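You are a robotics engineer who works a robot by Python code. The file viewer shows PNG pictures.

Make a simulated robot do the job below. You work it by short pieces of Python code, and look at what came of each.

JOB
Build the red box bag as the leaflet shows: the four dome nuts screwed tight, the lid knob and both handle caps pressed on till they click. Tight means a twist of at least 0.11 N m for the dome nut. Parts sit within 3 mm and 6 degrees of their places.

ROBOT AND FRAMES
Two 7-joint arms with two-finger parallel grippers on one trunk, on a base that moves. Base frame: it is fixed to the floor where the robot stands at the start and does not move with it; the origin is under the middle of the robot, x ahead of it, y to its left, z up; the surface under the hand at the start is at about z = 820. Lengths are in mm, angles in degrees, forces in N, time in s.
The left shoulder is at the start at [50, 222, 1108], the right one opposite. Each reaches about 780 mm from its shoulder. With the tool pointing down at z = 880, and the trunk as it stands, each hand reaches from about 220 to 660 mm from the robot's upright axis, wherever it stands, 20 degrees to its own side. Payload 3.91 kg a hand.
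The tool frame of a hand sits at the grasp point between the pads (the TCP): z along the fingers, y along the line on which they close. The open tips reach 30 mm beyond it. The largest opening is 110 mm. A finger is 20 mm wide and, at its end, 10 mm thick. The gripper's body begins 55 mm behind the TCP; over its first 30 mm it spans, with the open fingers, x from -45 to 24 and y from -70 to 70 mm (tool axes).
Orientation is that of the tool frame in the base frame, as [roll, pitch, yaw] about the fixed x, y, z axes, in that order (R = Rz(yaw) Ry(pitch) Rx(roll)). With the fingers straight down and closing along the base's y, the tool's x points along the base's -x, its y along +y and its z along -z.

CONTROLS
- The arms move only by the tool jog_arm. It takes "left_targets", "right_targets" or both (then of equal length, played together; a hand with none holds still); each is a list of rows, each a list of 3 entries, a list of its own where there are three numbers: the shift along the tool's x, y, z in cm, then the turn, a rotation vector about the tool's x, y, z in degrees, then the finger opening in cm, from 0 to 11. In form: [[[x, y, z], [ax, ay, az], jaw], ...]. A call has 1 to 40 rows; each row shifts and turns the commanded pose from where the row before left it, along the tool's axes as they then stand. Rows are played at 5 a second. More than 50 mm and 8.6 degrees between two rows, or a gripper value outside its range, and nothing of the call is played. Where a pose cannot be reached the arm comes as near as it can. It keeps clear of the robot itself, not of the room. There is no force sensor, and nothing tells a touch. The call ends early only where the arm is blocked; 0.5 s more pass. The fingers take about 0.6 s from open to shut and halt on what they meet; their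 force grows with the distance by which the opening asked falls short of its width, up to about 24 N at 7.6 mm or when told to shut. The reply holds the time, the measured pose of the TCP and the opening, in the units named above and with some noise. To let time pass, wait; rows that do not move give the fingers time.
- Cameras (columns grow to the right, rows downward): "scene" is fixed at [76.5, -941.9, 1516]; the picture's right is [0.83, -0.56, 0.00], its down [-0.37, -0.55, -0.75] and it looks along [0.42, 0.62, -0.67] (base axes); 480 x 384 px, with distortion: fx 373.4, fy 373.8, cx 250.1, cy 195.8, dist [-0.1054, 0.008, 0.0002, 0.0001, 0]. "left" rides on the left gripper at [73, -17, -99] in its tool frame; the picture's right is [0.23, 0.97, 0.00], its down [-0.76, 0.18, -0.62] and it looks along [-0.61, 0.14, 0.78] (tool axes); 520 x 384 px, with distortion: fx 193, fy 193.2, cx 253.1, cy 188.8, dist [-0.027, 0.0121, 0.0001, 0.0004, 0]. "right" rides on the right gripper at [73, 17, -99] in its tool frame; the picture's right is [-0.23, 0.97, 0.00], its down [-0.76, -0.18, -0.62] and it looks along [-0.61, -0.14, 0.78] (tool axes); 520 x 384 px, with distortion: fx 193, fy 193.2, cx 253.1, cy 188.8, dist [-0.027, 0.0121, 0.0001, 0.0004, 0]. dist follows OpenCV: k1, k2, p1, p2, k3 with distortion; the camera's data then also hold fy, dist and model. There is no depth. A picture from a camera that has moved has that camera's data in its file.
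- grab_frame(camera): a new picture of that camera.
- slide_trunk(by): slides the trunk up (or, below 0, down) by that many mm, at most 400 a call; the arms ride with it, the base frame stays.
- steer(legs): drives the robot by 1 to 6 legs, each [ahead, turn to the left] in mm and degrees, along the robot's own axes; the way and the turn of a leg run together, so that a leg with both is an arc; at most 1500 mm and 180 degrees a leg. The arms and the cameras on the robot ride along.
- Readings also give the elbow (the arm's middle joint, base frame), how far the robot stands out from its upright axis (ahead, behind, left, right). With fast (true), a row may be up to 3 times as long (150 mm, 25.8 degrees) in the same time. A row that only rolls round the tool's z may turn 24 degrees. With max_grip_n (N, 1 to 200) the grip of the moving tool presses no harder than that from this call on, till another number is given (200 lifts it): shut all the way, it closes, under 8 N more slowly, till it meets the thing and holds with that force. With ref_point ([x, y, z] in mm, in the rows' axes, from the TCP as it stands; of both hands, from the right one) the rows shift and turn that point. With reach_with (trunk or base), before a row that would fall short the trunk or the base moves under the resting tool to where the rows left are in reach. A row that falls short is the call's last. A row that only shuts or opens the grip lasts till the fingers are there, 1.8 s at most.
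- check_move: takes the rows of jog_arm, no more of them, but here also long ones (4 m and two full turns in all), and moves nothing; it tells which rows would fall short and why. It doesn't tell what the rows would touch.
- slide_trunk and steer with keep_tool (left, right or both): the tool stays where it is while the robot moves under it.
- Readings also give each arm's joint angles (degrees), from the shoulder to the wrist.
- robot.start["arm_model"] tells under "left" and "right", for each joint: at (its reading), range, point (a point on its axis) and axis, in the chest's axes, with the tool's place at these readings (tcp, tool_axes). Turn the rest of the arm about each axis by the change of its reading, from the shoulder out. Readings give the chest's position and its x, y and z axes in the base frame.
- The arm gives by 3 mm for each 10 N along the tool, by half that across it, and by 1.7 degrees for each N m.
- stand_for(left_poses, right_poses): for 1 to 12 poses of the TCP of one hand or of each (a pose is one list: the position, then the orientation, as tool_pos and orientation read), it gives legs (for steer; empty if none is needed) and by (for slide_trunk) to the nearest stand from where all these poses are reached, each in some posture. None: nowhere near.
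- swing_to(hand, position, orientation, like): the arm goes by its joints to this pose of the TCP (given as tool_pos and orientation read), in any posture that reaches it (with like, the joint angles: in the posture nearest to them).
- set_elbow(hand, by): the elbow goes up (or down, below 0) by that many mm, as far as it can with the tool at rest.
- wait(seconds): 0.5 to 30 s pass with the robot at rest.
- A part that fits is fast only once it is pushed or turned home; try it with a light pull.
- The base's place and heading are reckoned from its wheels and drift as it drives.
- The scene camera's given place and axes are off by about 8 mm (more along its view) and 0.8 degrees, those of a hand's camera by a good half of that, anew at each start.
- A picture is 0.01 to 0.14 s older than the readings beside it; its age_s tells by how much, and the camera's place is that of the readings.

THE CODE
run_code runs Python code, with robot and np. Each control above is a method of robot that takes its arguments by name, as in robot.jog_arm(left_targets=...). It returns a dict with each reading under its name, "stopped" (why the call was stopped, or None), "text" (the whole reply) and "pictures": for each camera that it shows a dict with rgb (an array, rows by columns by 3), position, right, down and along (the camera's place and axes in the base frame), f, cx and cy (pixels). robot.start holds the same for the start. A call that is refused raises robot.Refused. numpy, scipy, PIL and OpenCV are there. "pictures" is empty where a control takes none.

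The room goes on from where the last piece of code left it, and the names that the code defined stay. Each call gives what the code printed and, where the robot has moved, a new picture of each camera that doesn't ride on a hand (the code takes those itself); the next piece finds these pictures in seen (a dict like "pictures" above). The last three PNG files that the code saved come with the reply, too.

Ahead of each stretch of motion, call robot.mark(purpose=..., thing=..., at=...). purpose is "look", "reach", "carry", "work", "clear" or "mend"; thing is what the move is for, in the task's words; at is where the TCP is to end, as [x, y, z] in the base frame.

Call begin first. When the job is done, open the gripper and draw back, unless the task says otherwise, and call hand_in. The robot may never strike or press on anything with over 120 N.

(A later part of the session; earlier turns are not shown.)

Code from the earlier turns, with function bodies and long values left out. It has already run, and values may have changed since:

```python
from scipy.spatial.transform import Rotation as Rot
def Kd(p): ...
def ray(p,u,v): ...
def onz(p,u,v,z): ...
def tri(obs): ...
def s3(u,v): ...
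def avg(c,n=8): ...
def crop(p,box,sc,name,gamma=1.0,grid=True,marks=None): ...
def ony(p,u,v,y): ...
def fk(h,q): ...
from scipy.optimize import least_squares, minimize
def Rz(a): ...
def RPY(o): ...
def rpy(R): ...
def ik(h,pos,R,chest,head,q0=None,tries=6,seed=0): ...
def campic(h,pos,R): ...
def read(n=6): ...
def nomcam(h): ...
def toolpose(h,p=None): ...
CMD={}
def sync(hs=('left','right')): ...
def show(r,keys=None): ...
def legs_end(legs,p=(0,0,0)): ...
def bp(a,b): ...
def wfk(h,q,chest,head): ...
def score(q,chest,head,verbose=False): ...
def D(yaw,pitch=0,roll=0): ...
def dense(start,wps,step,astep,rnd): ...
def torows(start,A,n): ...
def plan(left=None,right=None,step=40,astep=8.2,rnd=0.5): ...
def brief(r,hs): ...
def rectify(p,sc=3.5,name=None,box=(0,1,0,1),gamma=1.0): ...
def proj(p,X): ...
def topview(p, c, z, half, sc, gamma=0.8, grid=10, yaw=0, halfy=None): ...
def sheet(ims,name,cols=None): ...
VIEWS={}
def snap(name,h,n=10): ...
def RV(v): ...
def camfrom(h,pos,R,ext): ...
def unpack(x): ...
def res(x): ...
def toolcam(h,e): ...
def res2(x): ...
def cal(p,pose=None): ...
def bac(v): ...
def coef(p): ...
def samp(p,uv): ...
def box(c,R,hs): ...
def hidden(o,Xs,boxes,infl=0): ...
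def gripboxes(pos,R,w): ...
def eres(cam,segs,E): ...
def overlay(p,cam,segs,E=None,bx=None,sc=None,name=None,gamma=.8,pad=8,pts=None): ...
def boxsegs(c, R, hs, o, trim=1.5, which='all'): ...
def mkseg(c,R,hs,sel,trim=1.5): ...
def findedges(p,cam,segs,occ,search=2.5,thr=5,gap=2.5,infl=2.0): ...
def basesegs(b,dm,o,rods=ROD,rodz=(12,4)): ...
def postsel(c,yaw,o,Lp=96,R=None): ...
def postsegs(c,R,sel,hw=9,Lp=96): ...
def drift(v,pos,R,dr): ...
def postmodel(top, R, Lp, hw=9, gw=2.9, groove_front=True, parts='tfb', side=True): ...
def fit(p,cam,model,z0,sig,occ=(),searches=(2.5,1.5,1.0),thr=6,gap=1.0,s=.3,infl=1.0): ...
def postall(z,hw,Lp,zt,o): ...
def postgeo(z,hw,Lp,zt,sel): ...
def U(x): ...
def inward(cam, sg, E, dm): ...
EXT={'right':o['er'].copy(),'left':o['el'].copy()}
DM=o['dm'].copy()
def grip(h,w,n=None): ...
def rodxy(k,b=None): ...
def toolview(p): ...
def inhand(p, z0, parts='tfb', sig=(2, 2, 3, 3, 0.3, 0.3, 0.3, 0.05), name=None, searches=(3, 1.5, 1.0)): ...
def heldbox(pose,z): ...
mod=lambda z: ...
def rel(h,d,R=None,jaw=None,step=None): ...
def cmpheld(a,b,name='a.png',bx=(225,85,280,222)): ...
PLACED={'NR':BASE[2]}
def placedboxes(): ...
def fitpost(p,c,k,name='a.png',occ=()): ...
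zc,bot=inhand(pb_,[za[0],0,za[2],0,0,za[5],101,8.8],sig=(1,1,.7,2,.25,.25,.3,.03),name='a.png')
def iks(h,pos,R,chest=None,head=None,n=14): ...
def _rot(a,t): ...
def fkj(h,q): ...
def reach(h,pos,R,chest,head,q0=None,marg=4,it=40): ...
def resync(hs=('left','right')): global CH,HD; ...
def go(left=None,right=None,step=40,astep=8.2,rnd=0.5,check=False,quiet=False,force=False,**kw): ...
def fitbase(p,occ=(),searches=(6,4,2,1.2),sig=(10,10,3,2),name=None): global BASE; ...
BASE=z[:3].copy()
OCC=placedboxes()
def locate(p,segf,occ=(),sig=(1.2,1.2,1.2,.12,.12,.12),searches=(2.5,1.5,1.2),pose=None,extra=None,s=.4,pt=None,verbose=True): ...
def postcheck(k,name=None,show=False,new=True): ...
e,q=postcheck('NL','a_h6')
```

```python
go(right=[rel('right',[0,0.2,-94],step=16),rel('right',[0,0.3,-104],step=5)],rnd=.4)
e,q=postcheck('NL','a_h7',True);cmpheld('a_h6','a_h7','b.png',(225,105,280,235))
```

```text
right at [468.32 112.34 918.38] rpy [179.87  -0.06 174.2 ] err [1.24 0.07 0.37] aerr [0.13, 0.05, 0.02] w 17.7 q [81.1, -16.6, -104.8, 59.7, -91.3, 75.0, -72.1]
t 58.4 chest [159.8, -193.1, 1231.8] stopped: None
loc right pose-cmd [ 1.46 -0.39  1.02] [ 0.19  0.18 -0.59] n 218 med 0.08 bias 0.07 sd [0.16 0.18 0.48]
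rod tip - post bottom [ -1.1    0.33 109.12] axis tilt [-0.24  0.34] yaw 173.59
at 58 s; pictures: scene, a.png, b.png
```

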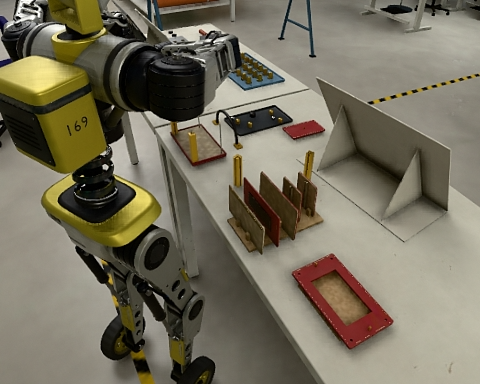

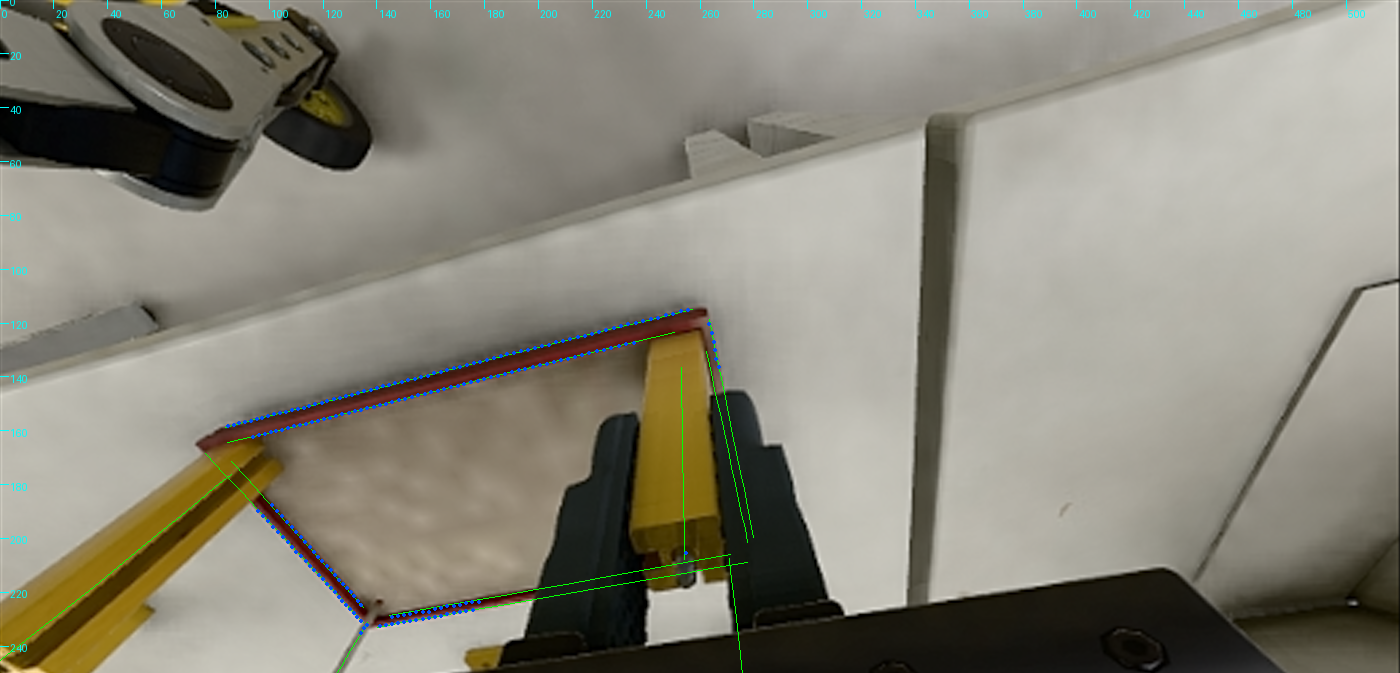

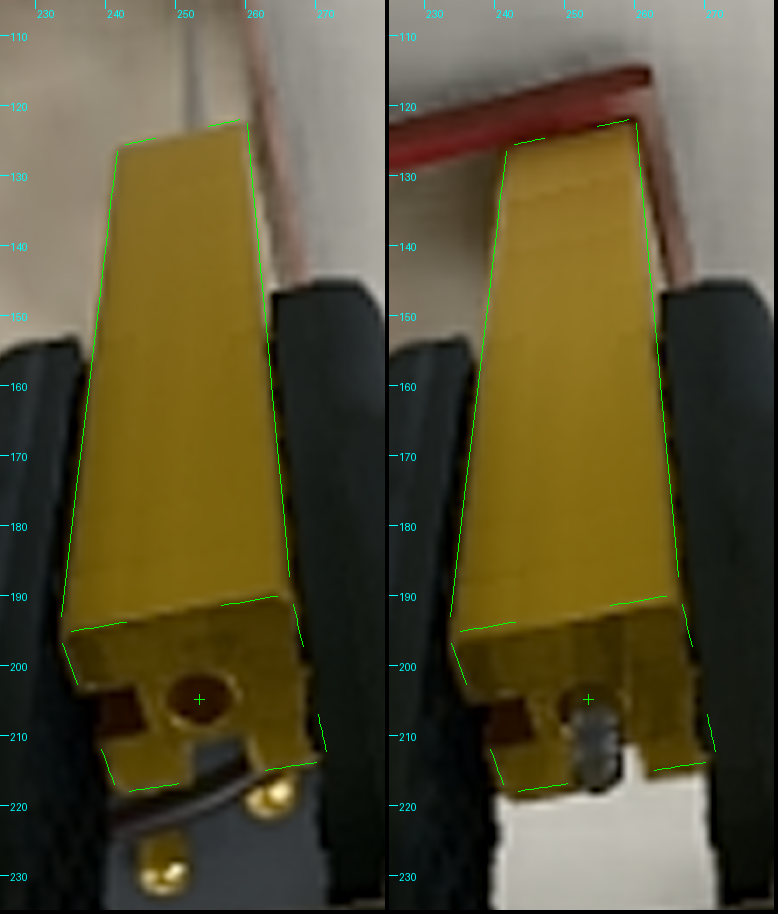

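```python
PLACED['NL']=1
robot.mark(purpose='clear',thing='corner post',at=[467,112,985])
grip('right',44)
robot.mark(purpose='reach',thing='corner post',at=[509,-223,905])
go(right=[rel('right',[0,0,70]),([490,-60,1000],D(184)),([509,-222.7,975],D(194))])
p=snap('b_h','right')
c=cal(p,((p['meas'][0]+p['cmd'][0])/2,p['meas'][1]))
z=fitpost(p,c,'B');crop(p,(0,0,520,260),2.5,'b.png',.8)
```

```text
right at [468.14 111.66 917.94] rpy [179.9   -0.02 174.1 ] err [ 1.06 -0.61 -0.08] aerr [0.1, 0.01, -0.08] w 43.6 q [81.0, -16.7, -104.9, 59.6, -91.4, 75.0, -72.1]
t 59.0 chest [159.8, -193.2, 1231.8] stopped: None
right at [ 509.1  -223.26  974.34] rpy [ 179.96   -0.2  -166.01] err [ 0.1  -0.56 -0.66] aerr [-0.01, 0.2, -0.01] w 43.6 q [93.6, 52.2, -110.6, 133.4, -100.7, 75.6, -87.3]
t 61.9 chest [160.4, -192.5, 1234.4] stopped: None
post B [ 508.94 -222.39  194.63  819.79] (64, 0.17) was [ 508.25 -222.67  194.16]
at 62 s; pictures: scene, a.png, b.png
```

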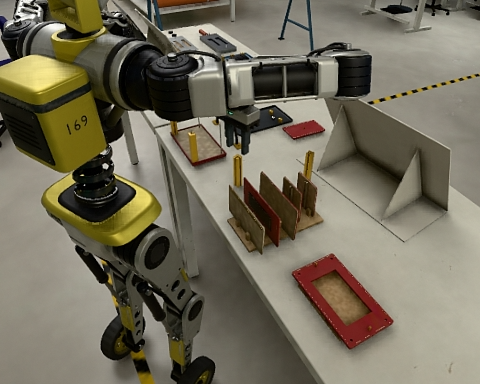

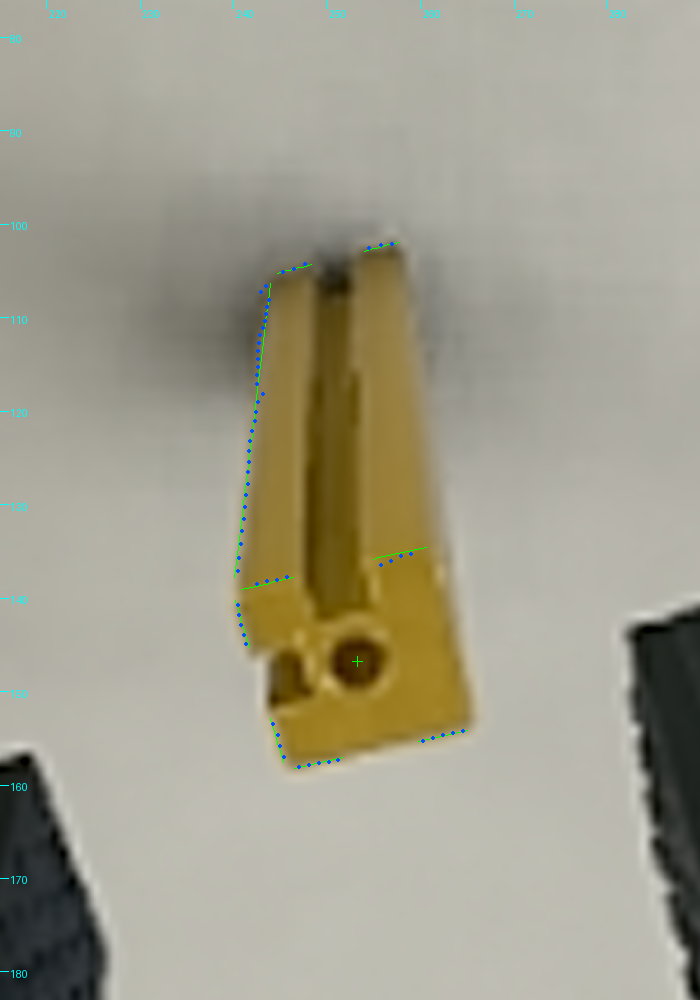

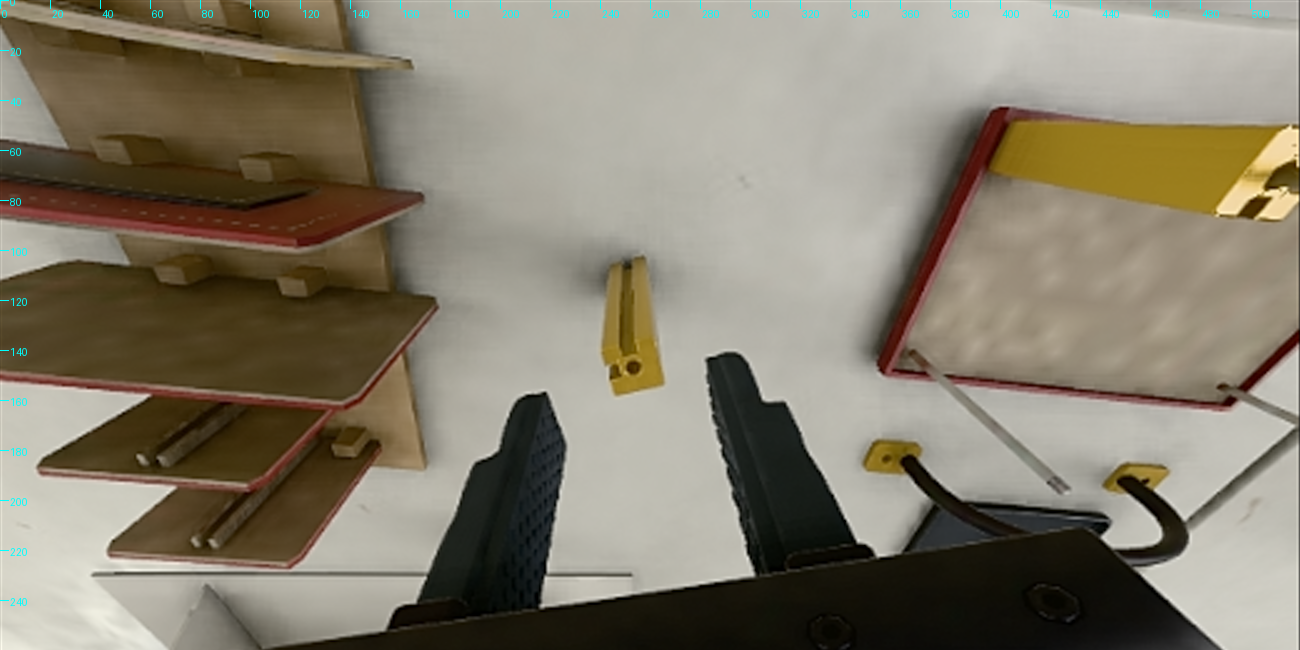

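```python
go(right=[([509,-222.4,906.5],D(194.6),None,22)])
pa=snap('b_open','right')
grip('right',0,16)
pb_=snap('b_shut','right')
za,_=inhand(pa,[0,0,-13,0,0,0,101,8.85],sig=(2,2,2,3,.25,.25,.3,.03))
zc,bot=inhand(pb_,[za[0],0,za[2],0,0,za[5],101,8.8],sig=(1,1,.7,2,.25,.25,.3,.03),name='a.png')
z=fitbase(VIEWS['b_h'],placedboxes(),searches=(4,2,1.2))
```

```text
right at [ 509.29 -221.18  907.46] rpy [-179.99   -0.27 -165.63] err [0.29 1.22 0.96] aerr [-0.07, 0.26, -0.23] w 43.6 q [84.2, 49.1, -115.1, 127.6, -111.7, 69.6, -86.6]
t 63.2 chest [160.4, -192.6, 1234.4] stopped: None
right at [ 509.31 -221.2   907.37] rpy [-179.98   -0.26 -165.64] err [0.31 1.2  0.87] aerr [-0.08, 0.25, -0.24] w 17.6 q [84.2, 49.1, -115.1, 127.6, -111.8, 69.6, -86.6]
t 64.6 chest [160.4, -192.6, 1234.4] stopped: None
in hand [ -0.13  -0.37 -10.95  -0.72   0.02  -0.12 101.07   8.84] (184, 0.12) bottom [-0.34 -0.4  90.11]
in hand [ -0.02  -0.   -11.15   0.11   0.09  -0.14 101.08   8.79] (166, 0.12) bottom [-0.28 -0.15 89.93]
base [504.87  18.66  -5.2   -0.81] (233, 0.2) was [504.68  18.42  -5.72]
at 65 s; pictures: scene, a.png
```

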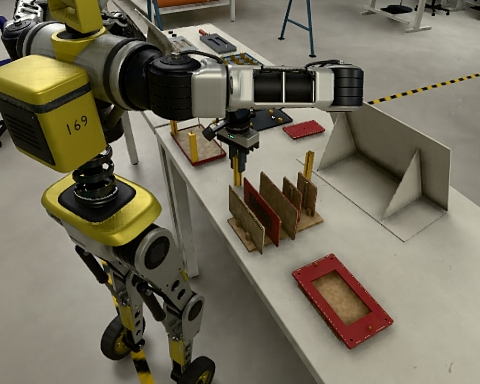

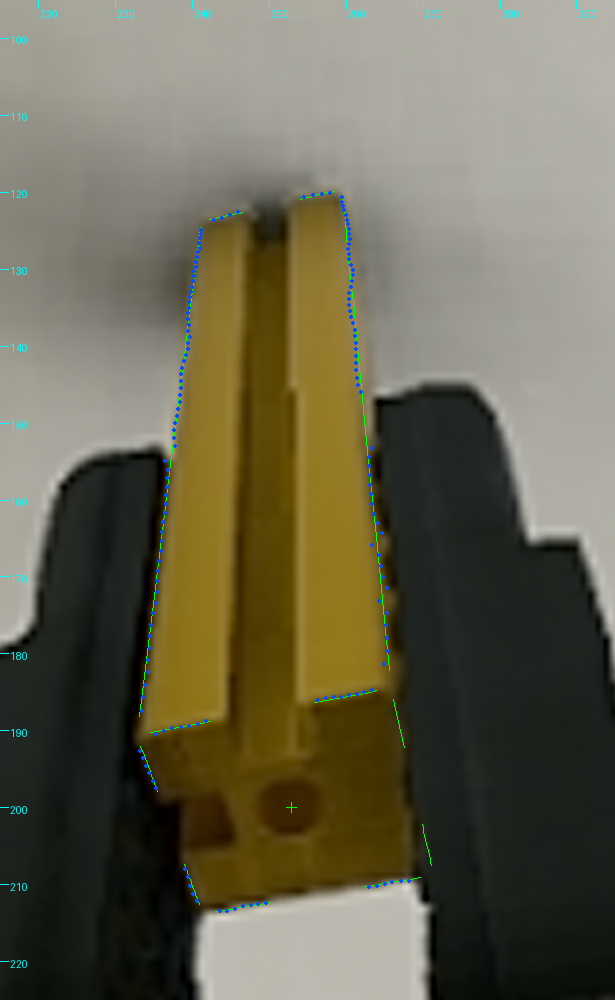

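```python
BASE=z[:3].copy();OCC=placedboxes()
Rt=D(BASE[2]+180);tg=np.r_[rodxy('FL'),DM[6]+8]-Rt@bot
robot.mark(purpose='carry',thing='corner post',at=[tg[0],tg[1],921])
go(right=[rel('right',[0,0,90]),([520,-130,1065],D(186)),(tg+[0,-8,28],Rt),(tg+[0,0,14],Rt,None,15),(tg,Rt,None,10)],step=38)
e,q=postcheck('FL','b_h1',True);cmpheld('b_shut','b_h1','b.png')
```

```text
right at [ 557.95  104.93 1037.61] rpy [-179.8     0.2   174.77] err [ 0.36  0.54 -0.52] aerr [-0.22, -0.18, -0.03] w 17.6 q [94.6, -12.1, -99.0, 51.6, -80.5, 85.2, -87.3]
t 68.3 chest [160.9, -192.7, 1228.7] stopped: None
loc right pose-cmd [ 0.81  1.71 -0.76] [-0.19 -0.36 -0.05] n 334 med 0.07 bias 0.06 sd [0.2  0.18 0.25]
rod tip - post bottom [-1.38 -1.41 -7.25] axis tilt [ 0.49 -0.29] yaw 174.75
at 68 s; pictures: scene, a.png, b.png
```

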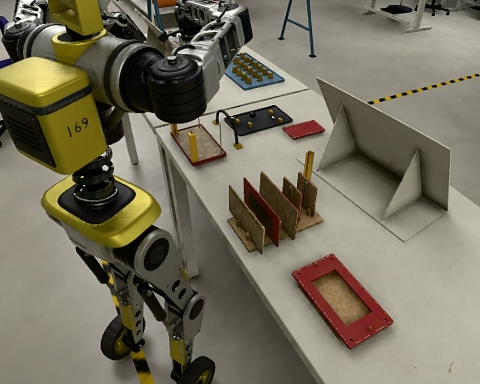

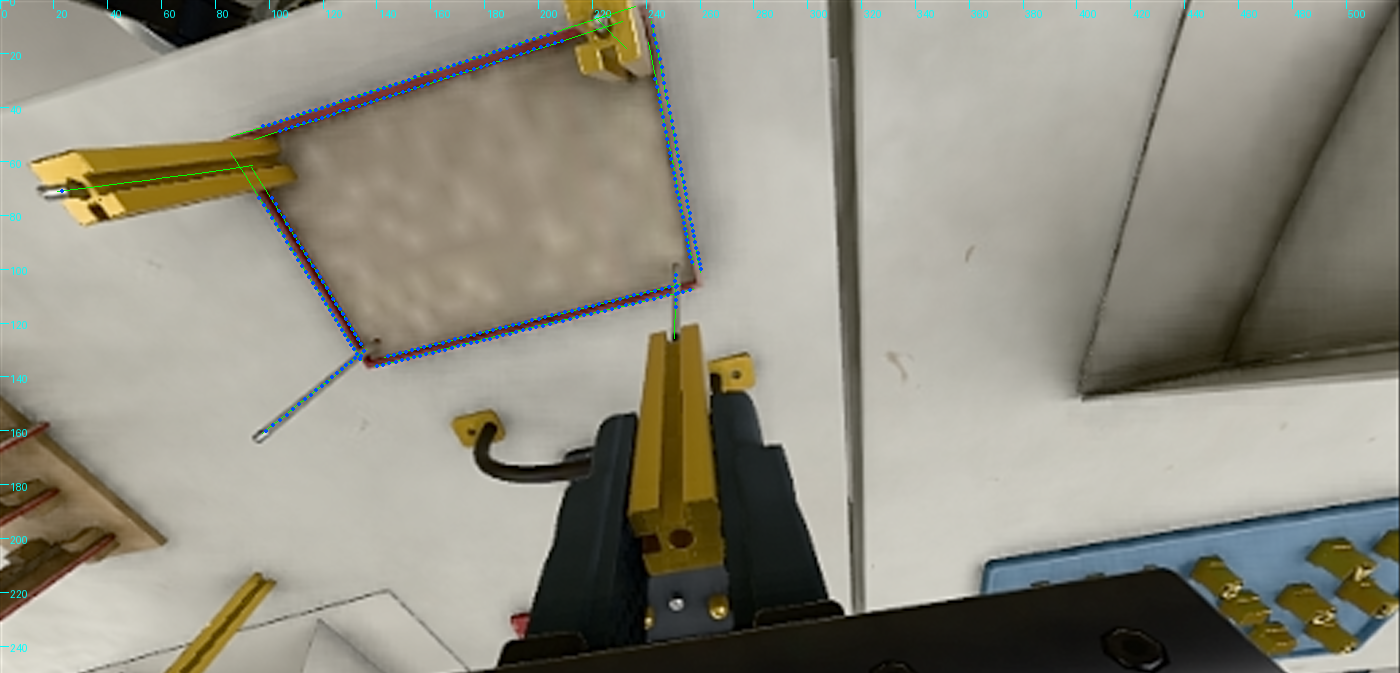

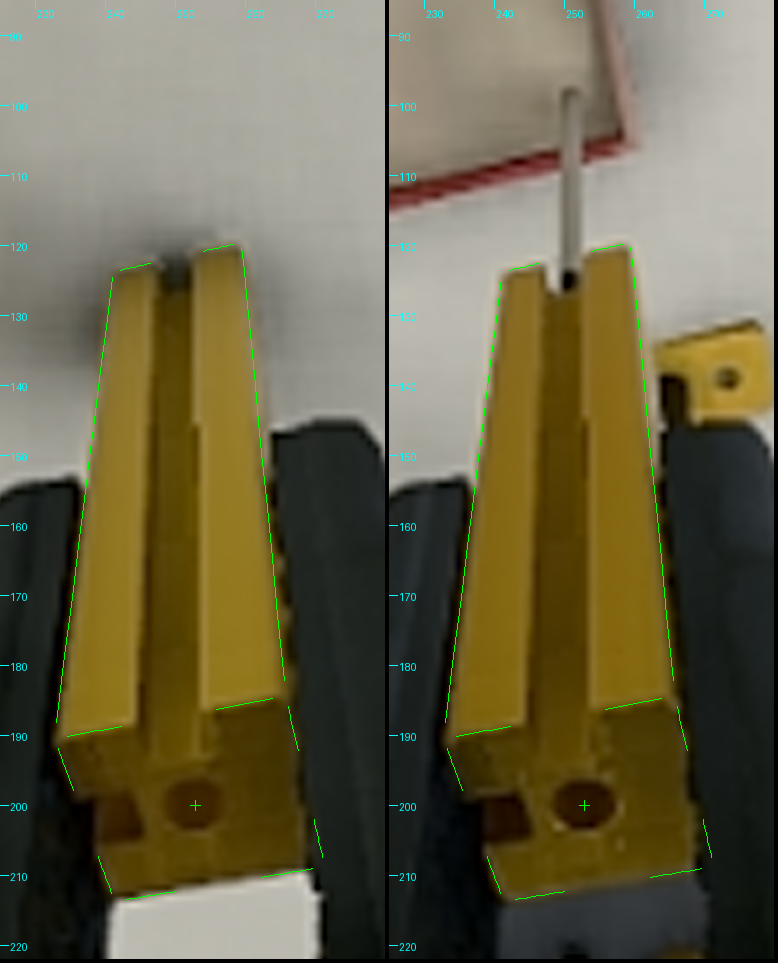

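```python
go(right=[rel('right',[.75*e[0],.7*e[1],e[2]+2.2],step=3)],rnd=0)
e,q=postcheck('FL','b_h2')
```

```text
right at [ 558.26  103.51 1034.2 ] rpy [-180.      0.31  174.73] err [1.71 0.11 1.11] aerr [-0.03, -0.31, -0.07] w 17.6 q [94.3, -11.6, -99.2, 52.8, -80.8, 84.7, -86.5]
t 69.2 chest [161.0, -192.8, 1228.7] stopped: None
loc right pose-cmd [-0.15  1.06  0.32] [-0.14 -0.37 -0.05] n 337 med 0.07 bias 0.06 sd [0.18 0.19 0.25]
rod tip - post bottom [ 0.59  0.15 -3.27] axis tilt [ 0.51 -0.24] yaw 174.75
at 69 s; pictures: scene
```

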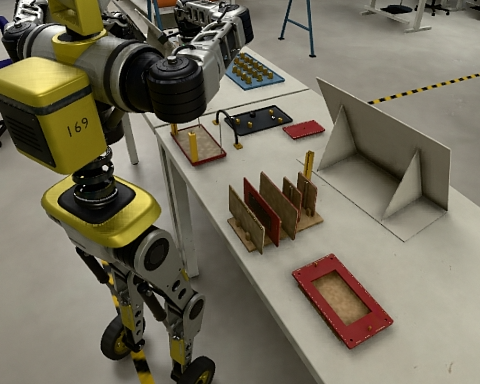

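```python
go(right=[rel('right',[.15,0,-9],step=2)],rnd=0)
e,q=postcheck('FL','b_h3');cmpheld('b_h2','b_h3')
```

```text
right at [ 558.14  103.58 1024.89] rpy [-179.98    0.22  174.8 ] err [1.44 0.18 0.81] aerr [-0.04, -0.22, 0.0] w 17.6 q [93.4, -11.7, -99.7, 52.6, -81.3, 83.9, -86.7]
t 70.5 chest [160.9, -192.9, 1228.8] stopped: None
loc right pose-cmd [0.14 1.02 0.1 ] [-0.15 -0.37 -0.05] n 346 med 0.08 bias 0.04 sd [0.17 0.18 0.24]
rod tip - post bottom [0.15 0.21 5.94] axis tilt [ 0.51 -0.25] yaw 174.75
at 70 s; pictures: scene, a.png
```

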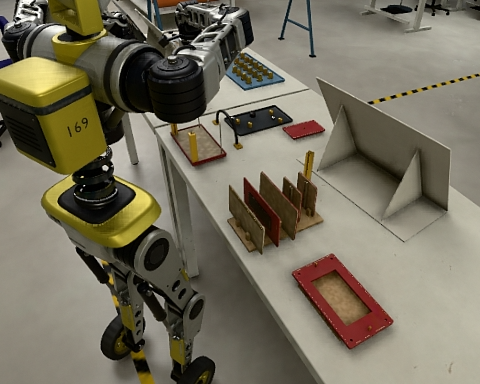

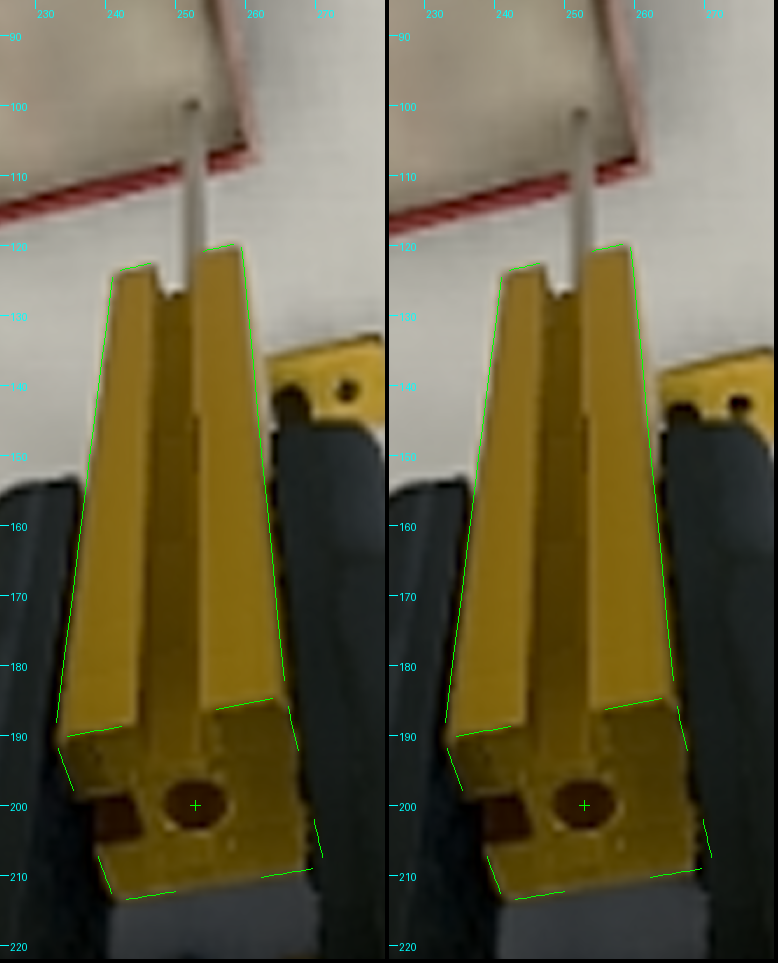

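```python
def slide(q,depth_now,press=0.6):
    ax=np.degrees((q['pose'][1]@RV([zc[4],zc[5],0])@[0,0,1])[:2])*.8
    p0,R0_=CMD['right'];R1_=RV([-ax[1],ax[0],0])@R0_;p1=p0+R0_@bot-R1_@bot;d=109.2-depth_now+press
    go(right=[(p1+[0,0,-25],R1_,None,14),(p1+[0,0,-d+10],R1_,None,16),(p1+[0,0,-d],R1_,None,5)],rnd=.4)
slide(q,e[2])
e,q=postcheck('FL','b_h4',True);cmpheld('b_h3','b_h4','b.png',(225,105,280,235))
```

```text
right at [556.37 104.61 920.9 ] rpy [179.81  -0.11 174.73] err [-0.97  1.53  0.67] aerr [-0.0, -0.31, -0.07] w 17.6 q [81.9, -14.4, -105.4, 45.8, -86.2, 74.9, -89.4]
t 72.9 chest [161.1, -192.9, 1228.7] stopped: None
loc right pose-cmd [-0.59  1.58 -1.41] [-0.6  -0.52 -0.06] n 460 med 0.21 bias -0.21 sd [0.06 0.05 0.18]
rod tip - post bottom [  0.66   0.35 111.31] axis tilt [ 0.25 -0.5 ] yaw 174.74
at 73 s; pictures: scene, a.png, b.png
```

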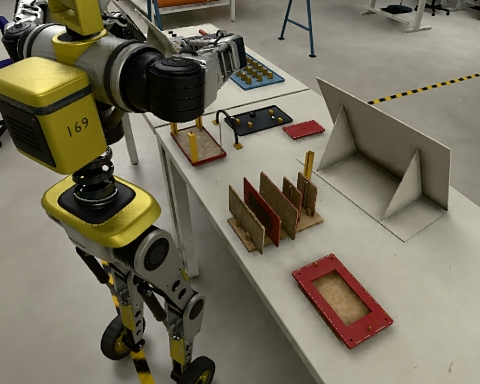

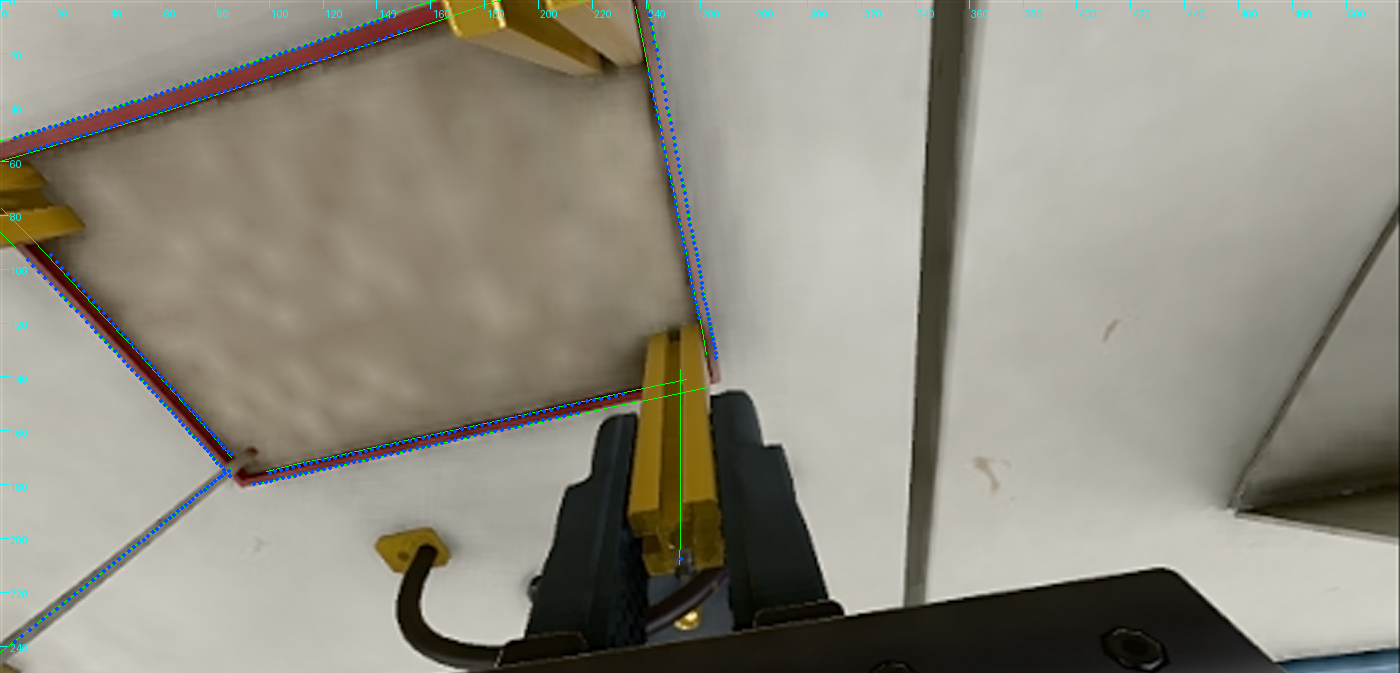

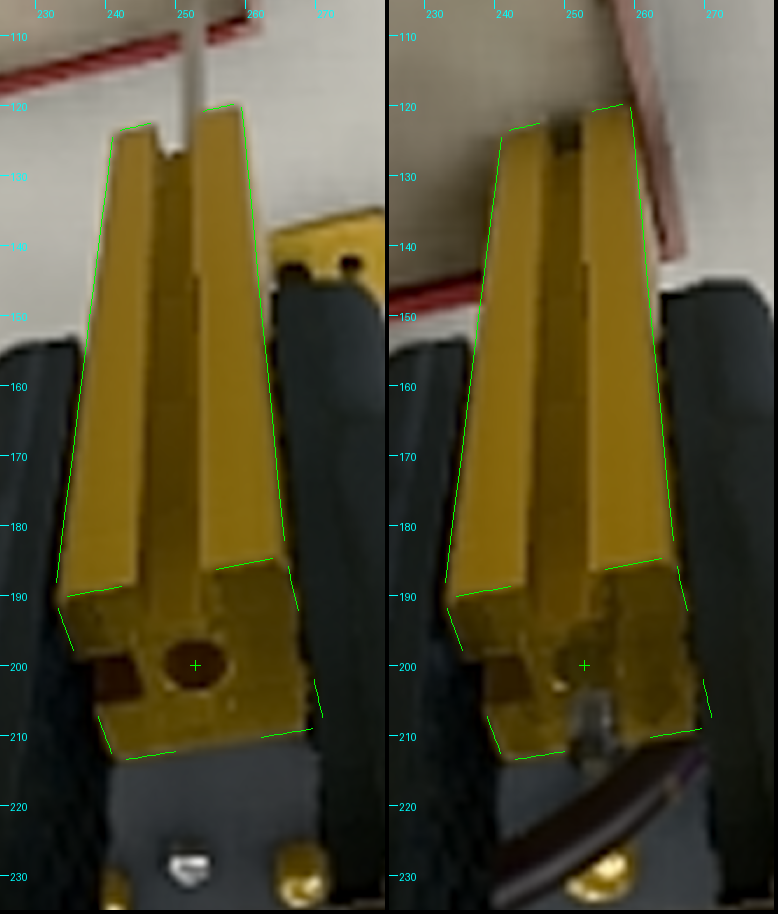

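```python
PLACED['FL']=1
robot.mark(purpose='clear',thing='corner post',at=[557,104,990])
grip('right',40)
robot.mark(purpose='reach',thing='corner post',at=[686.7,-316.5,905])
go(right=[rel('right',[0,0,70]),([600,-110,1000],D(185)),([670,-300,980],D(197)),([686.7,-316.5,965],D(198.3),None,15)])
p=snap('d_h','right')
c=cal(p,((p['meas'][0]+p['cmd'][0])/2,p['meas'][1]))
z=fitpost(p,c,'D');crop(p,(0,0,520,260),2.5,'b.png',.8)
```

```text
right at [556.92 104.63 920.19] rpy [179.88  -0.14 174.76] err [-0.42  1.55 -0.04] aerr [-0.07, -0.28, -0.04] w 39.8 q [81.8, -14.6, -105.4, 45.8, -86.2, 74.9, -89.3]
t 73.4 chest [160.9, -192.9, 1228.7] stopped: None
right at [ 687.61 -317.11  966.  ] rpy [ 179.81   -0.03 -161.85] err [ 0.91 -0.61  1.  ] aerr [0.17, 0.09, -0.15] w 39.8 q [94.5, 64.6, -111.0, 101.8, -91.4, 73.0, -136.5]
t 77.1 chest [160.5, -192.0, 1236.0] stopped: None
post D [ 687.93 -315.52  111.21  818.88] (69, 0.17) was [ 686.06 -316.57  108.28]
at 77 s; pictures: scene, a.png, b.png
```

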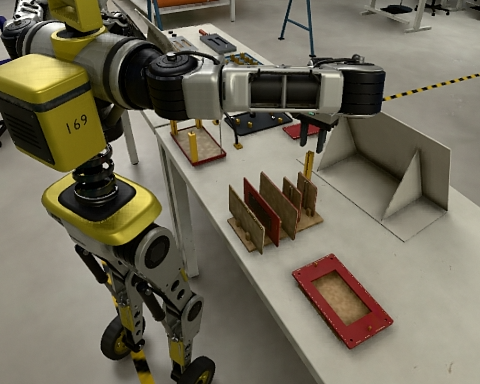

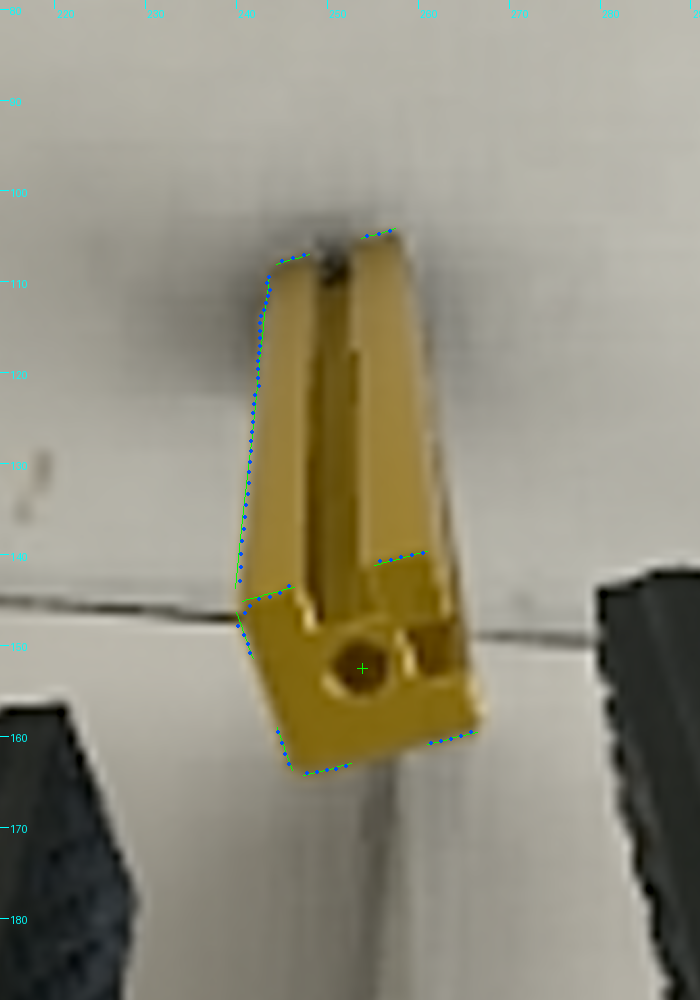

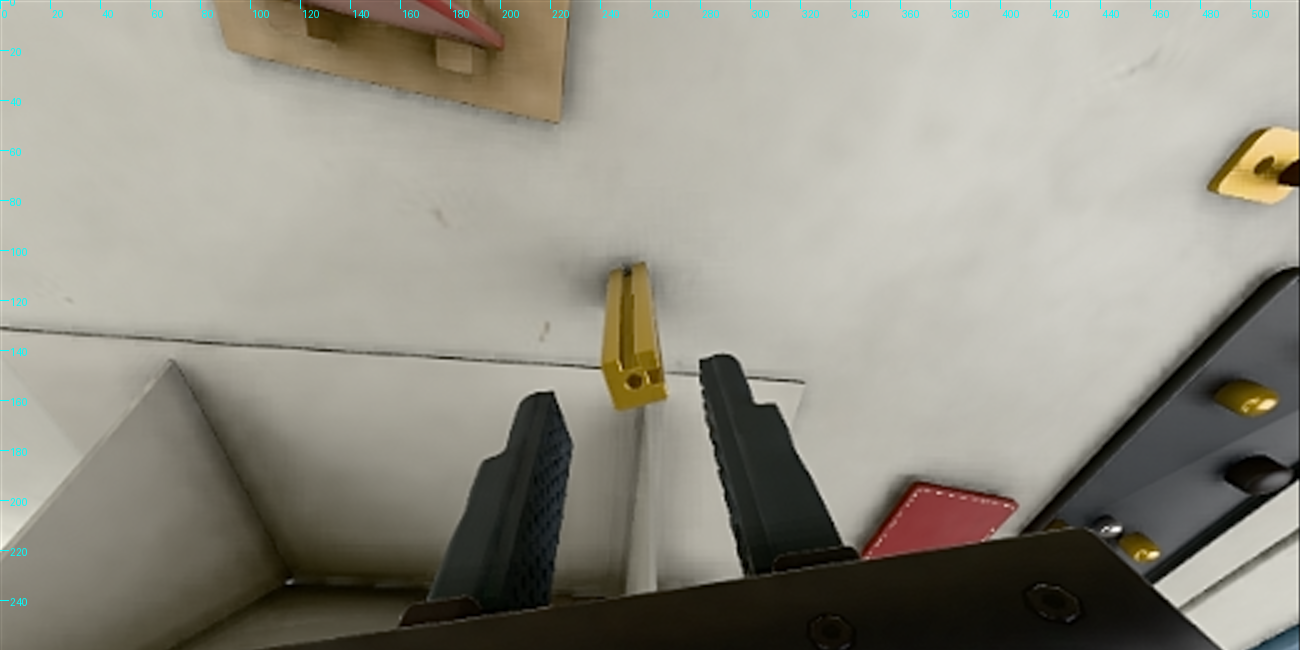

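```python
go(right=[([687.3,-315.6,906.5],D(201.2),None,22)])
pa=snap('d_open','right')
grip('right',0,16)
pb_=snap('d_shut','right')
za,_=inhand(pa,[0,0,-12,0,0,0,101,8.85],sig=(2,2,2,3,.25,.25,.3,.03))
zc,bot=inhand(pb_,[za[0],0,za[2],0,0,za[5],101,8.8],sig=(1,1,.7,2,.25,.25,.3,.03),name='a.png')
```

```text
right at [ 687.58 -314.39  906.17] rpy [ 179.82   -0.14 -158.84] err [ 0.28  1.21 -0.33] aerr [0.12, 0.2, -0.04] w 39.8 q [86.9, 61.1, -112.6, 97.1, -94.7, 65.1, -139.3]
t 78.4 chest [160.5, -192.0, 1236.0] stopped: None
right at [ 687.89 -315.11  906.79] rpy [ 179.83   -0.13 -158.76] err [0.59 0.49 0.29] aerr [0.11, 0.18, 0.04] w 17.8 q [86.9, 60.9, -112.6, 97.0, -94.8, 65.2, -139.2]
t 79.6 chest [160.5, -192.1, 1236.0] stopped: None
in hand [  2.04   0.11 -13.84   4.09   0.8   -0.89 100.95   8.86] (165, 0.24) bottom [ 0.52 -1.36 87.09]
in hand [  1.2    0.22 -12.07  -0.09   0.15  -0.22 100.98   8.79] (168, 0.16) bottom [ 0.82 -0.05 88.92]
at 80 s; pictures: scene, a.png
```

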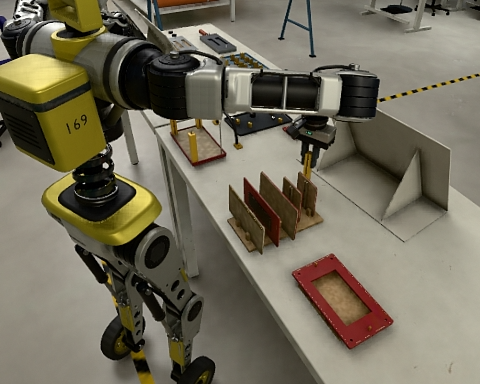

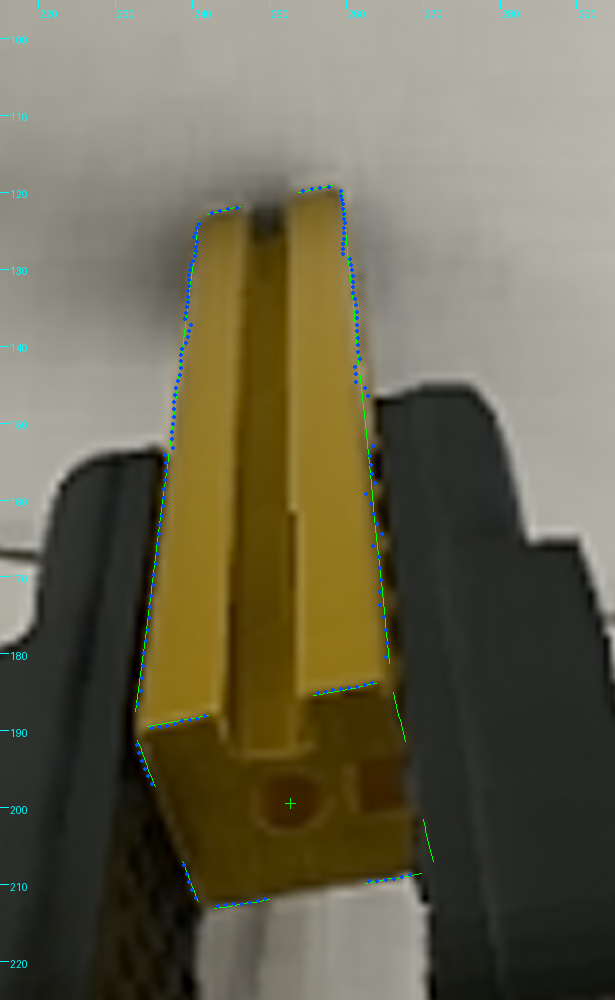

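```python
zc,bot=inhand(pb_,[zc[0],0,zc[2],0,0,0,101,8.8],sig=(1,1,1.5,2,.25,.25,.3,.03))
OCC=placedboxes()
Rt=D(BASE[2]+180);tg=np.r_[rodxy('FR'),DM[6]+8]-Rt@bot
robot.mark(purpose='carry',thing='corner post',at=[tg[0],tg[1],920])
go(right=[rel('right',[0,0,25]),([668,-290,985],D(198)),([590,-160,1065],D(184)),(tg+[4,-6,28],Rt),(tg+[0,0,14],Rt,None,15),(tg,Rt,None,10)],step=38)
e,q=postcheck('FR','d_h1',True);cmpheld('d_shut','d_h1','b.png')
```

```text
in hand [  0.95   0.15 -11.76  -0.04   0.12  -0.12 100.93   8.81] (169, 0.17) bottom [ 0.74 -0.06 89.17]
right at [ 543.4   -73.45 1036.55] rpy [-179.83    0.08  174.88] err [ 1.12  1.6  -0.83] aerr [-0.17, -0.06, 0.08] w 17.8 q [102.2, 23.6, -104.4, 105.2, -81.5, 78.4, -70.9]
t 82.7 chest [161.3, -191.6, 1230.1] stopped: None
loc right pose-cmd [ 0.71  1.91 -1.02] [-0.09 -0.11 -0.08] n 213 med 0.1 bias 0.1 sd [0.25 0.36 0.5 ]
rod tip - post bottom [-0.89 -1.78 -6.98] axis tilt [ 0.22 -0.22] yaw 174.72
at 83 s; pictures: scene, a.png, b.png
```

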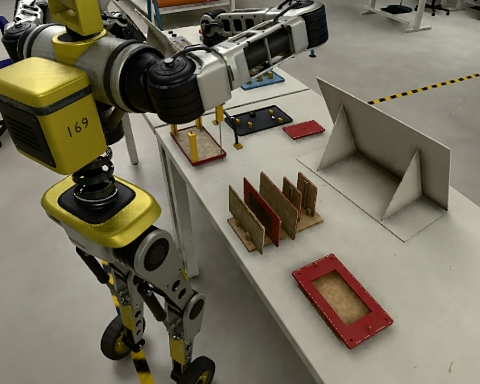

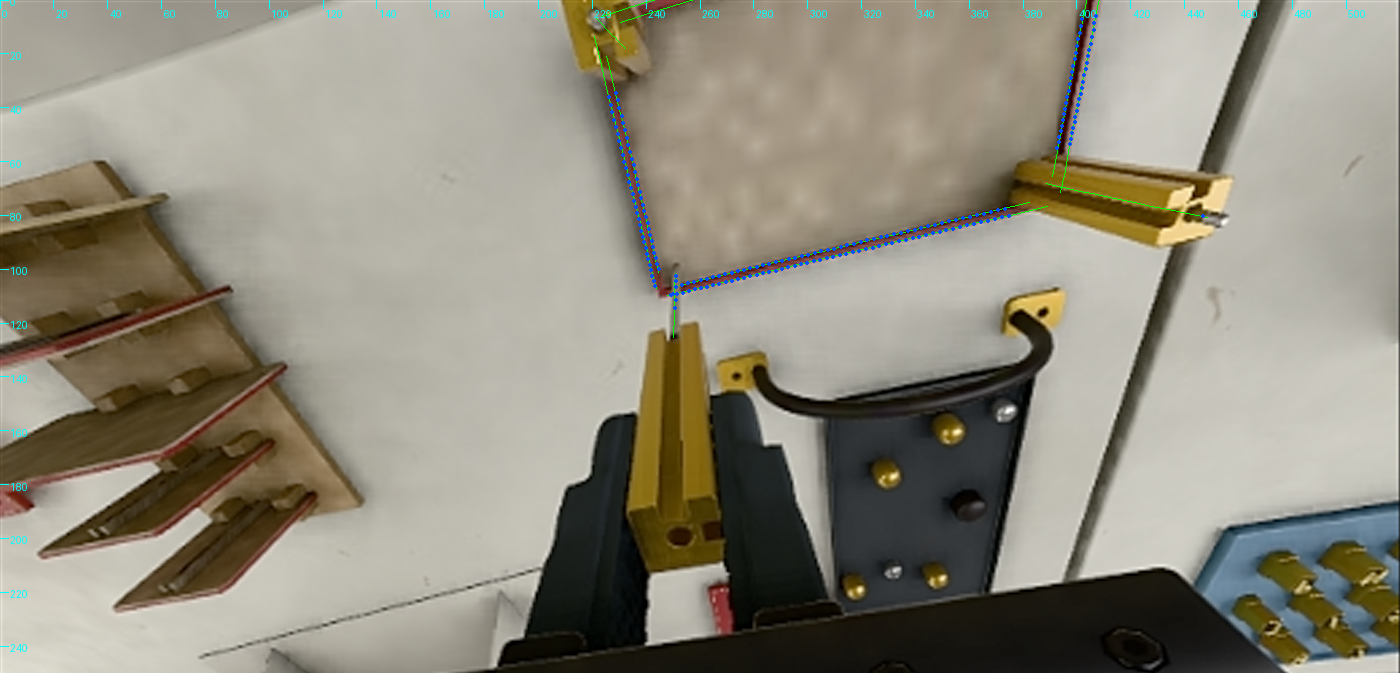

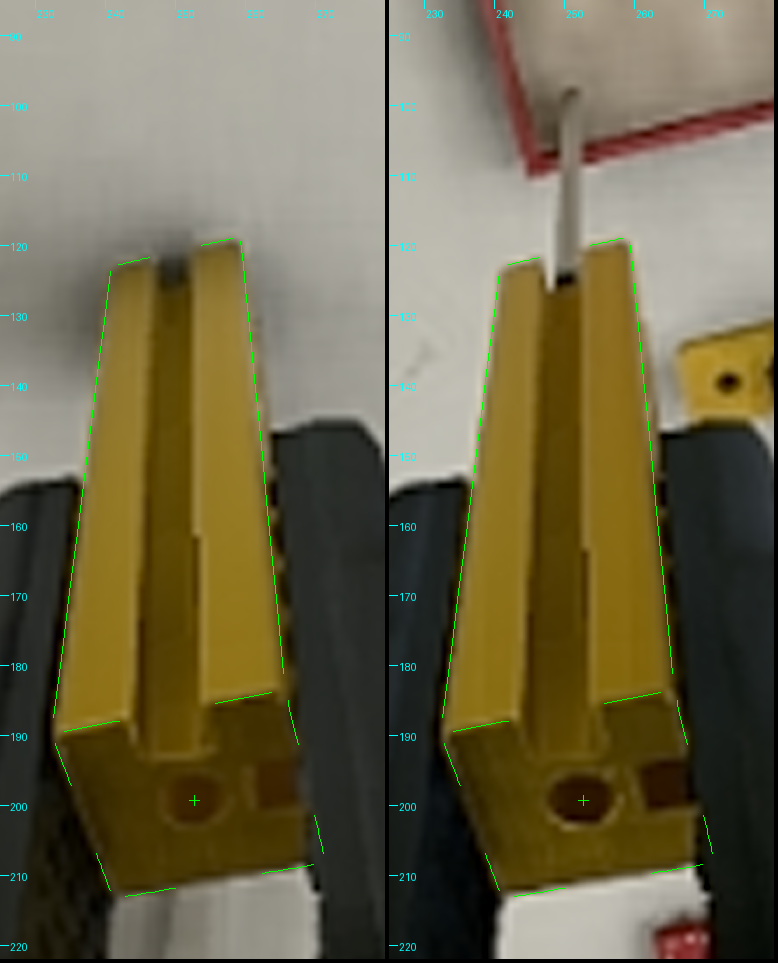

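```python
go(right=[rel('right',[.6*e[0],.65*e[1],e[2]+2.2],step=3)],rnd=0)
e,q=postcheck('FR','d_h2')
if np.linalg.norm(e[:2])<.75:
    go(right=[rel('right',[.4*e[0],.4*e[1],e[2]-6],step=2)],rnd=0)
    e,q=postcheck('FR','d_h3');cmpheld('d_h2','d_h3')
```

```text
right at [ 541.68  -75.64 1033.96] rpy [-179.85    0.01  174.85] err [-0.07  0.57  1.36] aerr [-0.15, 0.0, 0.05] w 17.8 q [101.9, 23.9, -104.7, 105.9, -82.0, 78.0, -70.6]
t 83.6 chest [161.2, -191.6, 1230.1] stopped: None
loc right pose-cmd [0.28 0.86 0.8 ] [-0.12 -0.1  -0.09] n 215 med 0.1 bias 0.1 sd [0.24 0.28 0.42]
rod tip - post bottom [ 0.09  0.47 -4.01] axis tilt [ 0.21 -0.25] yaw 174.7
right at [ 541.83  -74.71 1022.76] rpy [-179.73    0.06  174.81] err [0.04 1.31 0.18] aerr [-0.27, -0.04, 0.01] w 17.8 q [100.8, 23.6, -105.4, 105.7, -83.2, 77.1, -70.3]
t 85.3 chest [161.4, -191.5, 1230.0] stopped: None
loc right pose-cmd [0.16 1.61 0.26] [-0.15 -0.06 -0.12] n 221 med 0.09 bias 0.07 sd [0.24 0.3  0.47]
rod tip - post bottom [ 0.24 -0.42  6.53] axis tilt [ 0.17 -0.28] yaw 174.68
at 85 s; pictures: scene, a.png
```

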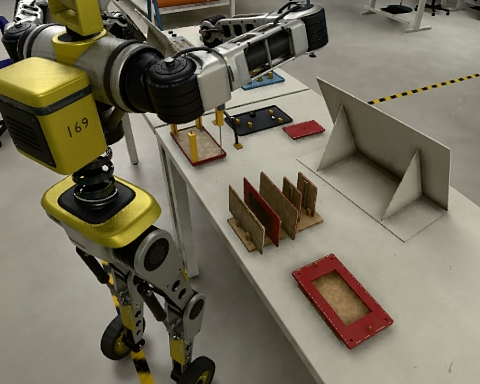

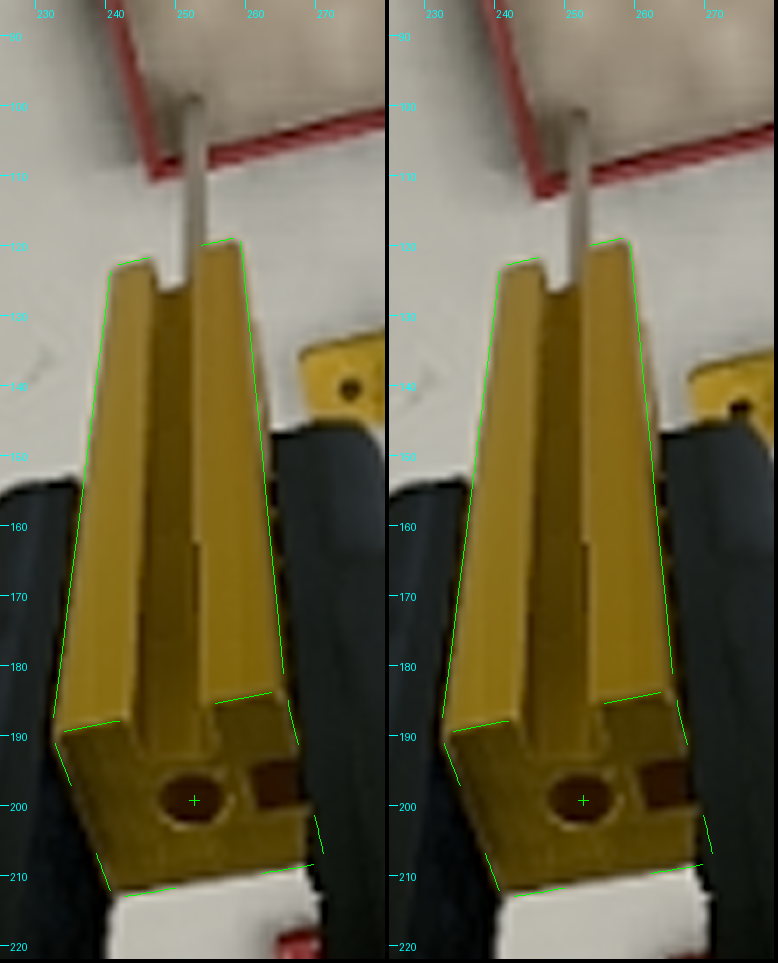

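```python
slide(q,e[2])
e,q=postcheck('FR','d_h4',True);cmpheld('d_h3','d_h4','b.png',(225,105,280,235))
crop(VIEWS['b_h'],(0,0,190,240),5.5,'c.png',.7)
```

```text
right at [543.11 -76.46 918.4 ] rpy [179.91  -0.21 174.8 ] err [ 1.12 -0.09 -0.91] aerr [-0.12, 0.07, -0.0] w 17.8 q [89.0, 21.1, -112.9, 100.7, -95.3, 67.2, -69.5]
t 87.5 chest [161.9, -192.8, 1234.2] stopped: None
loc right pose-cmd [-0.19  1.19 -1.36] [-0.04  0.09  0.12] n 250 med 0.2 bias -0.4 sd [0.18 0.06 0.36]
rod tip - post bottom [  0.82  -0.17 111.42] axis tilt [-0.12  0.06] yaw 174.92
at 88 s; pictures: scene, a.png, b.png, c.png
```

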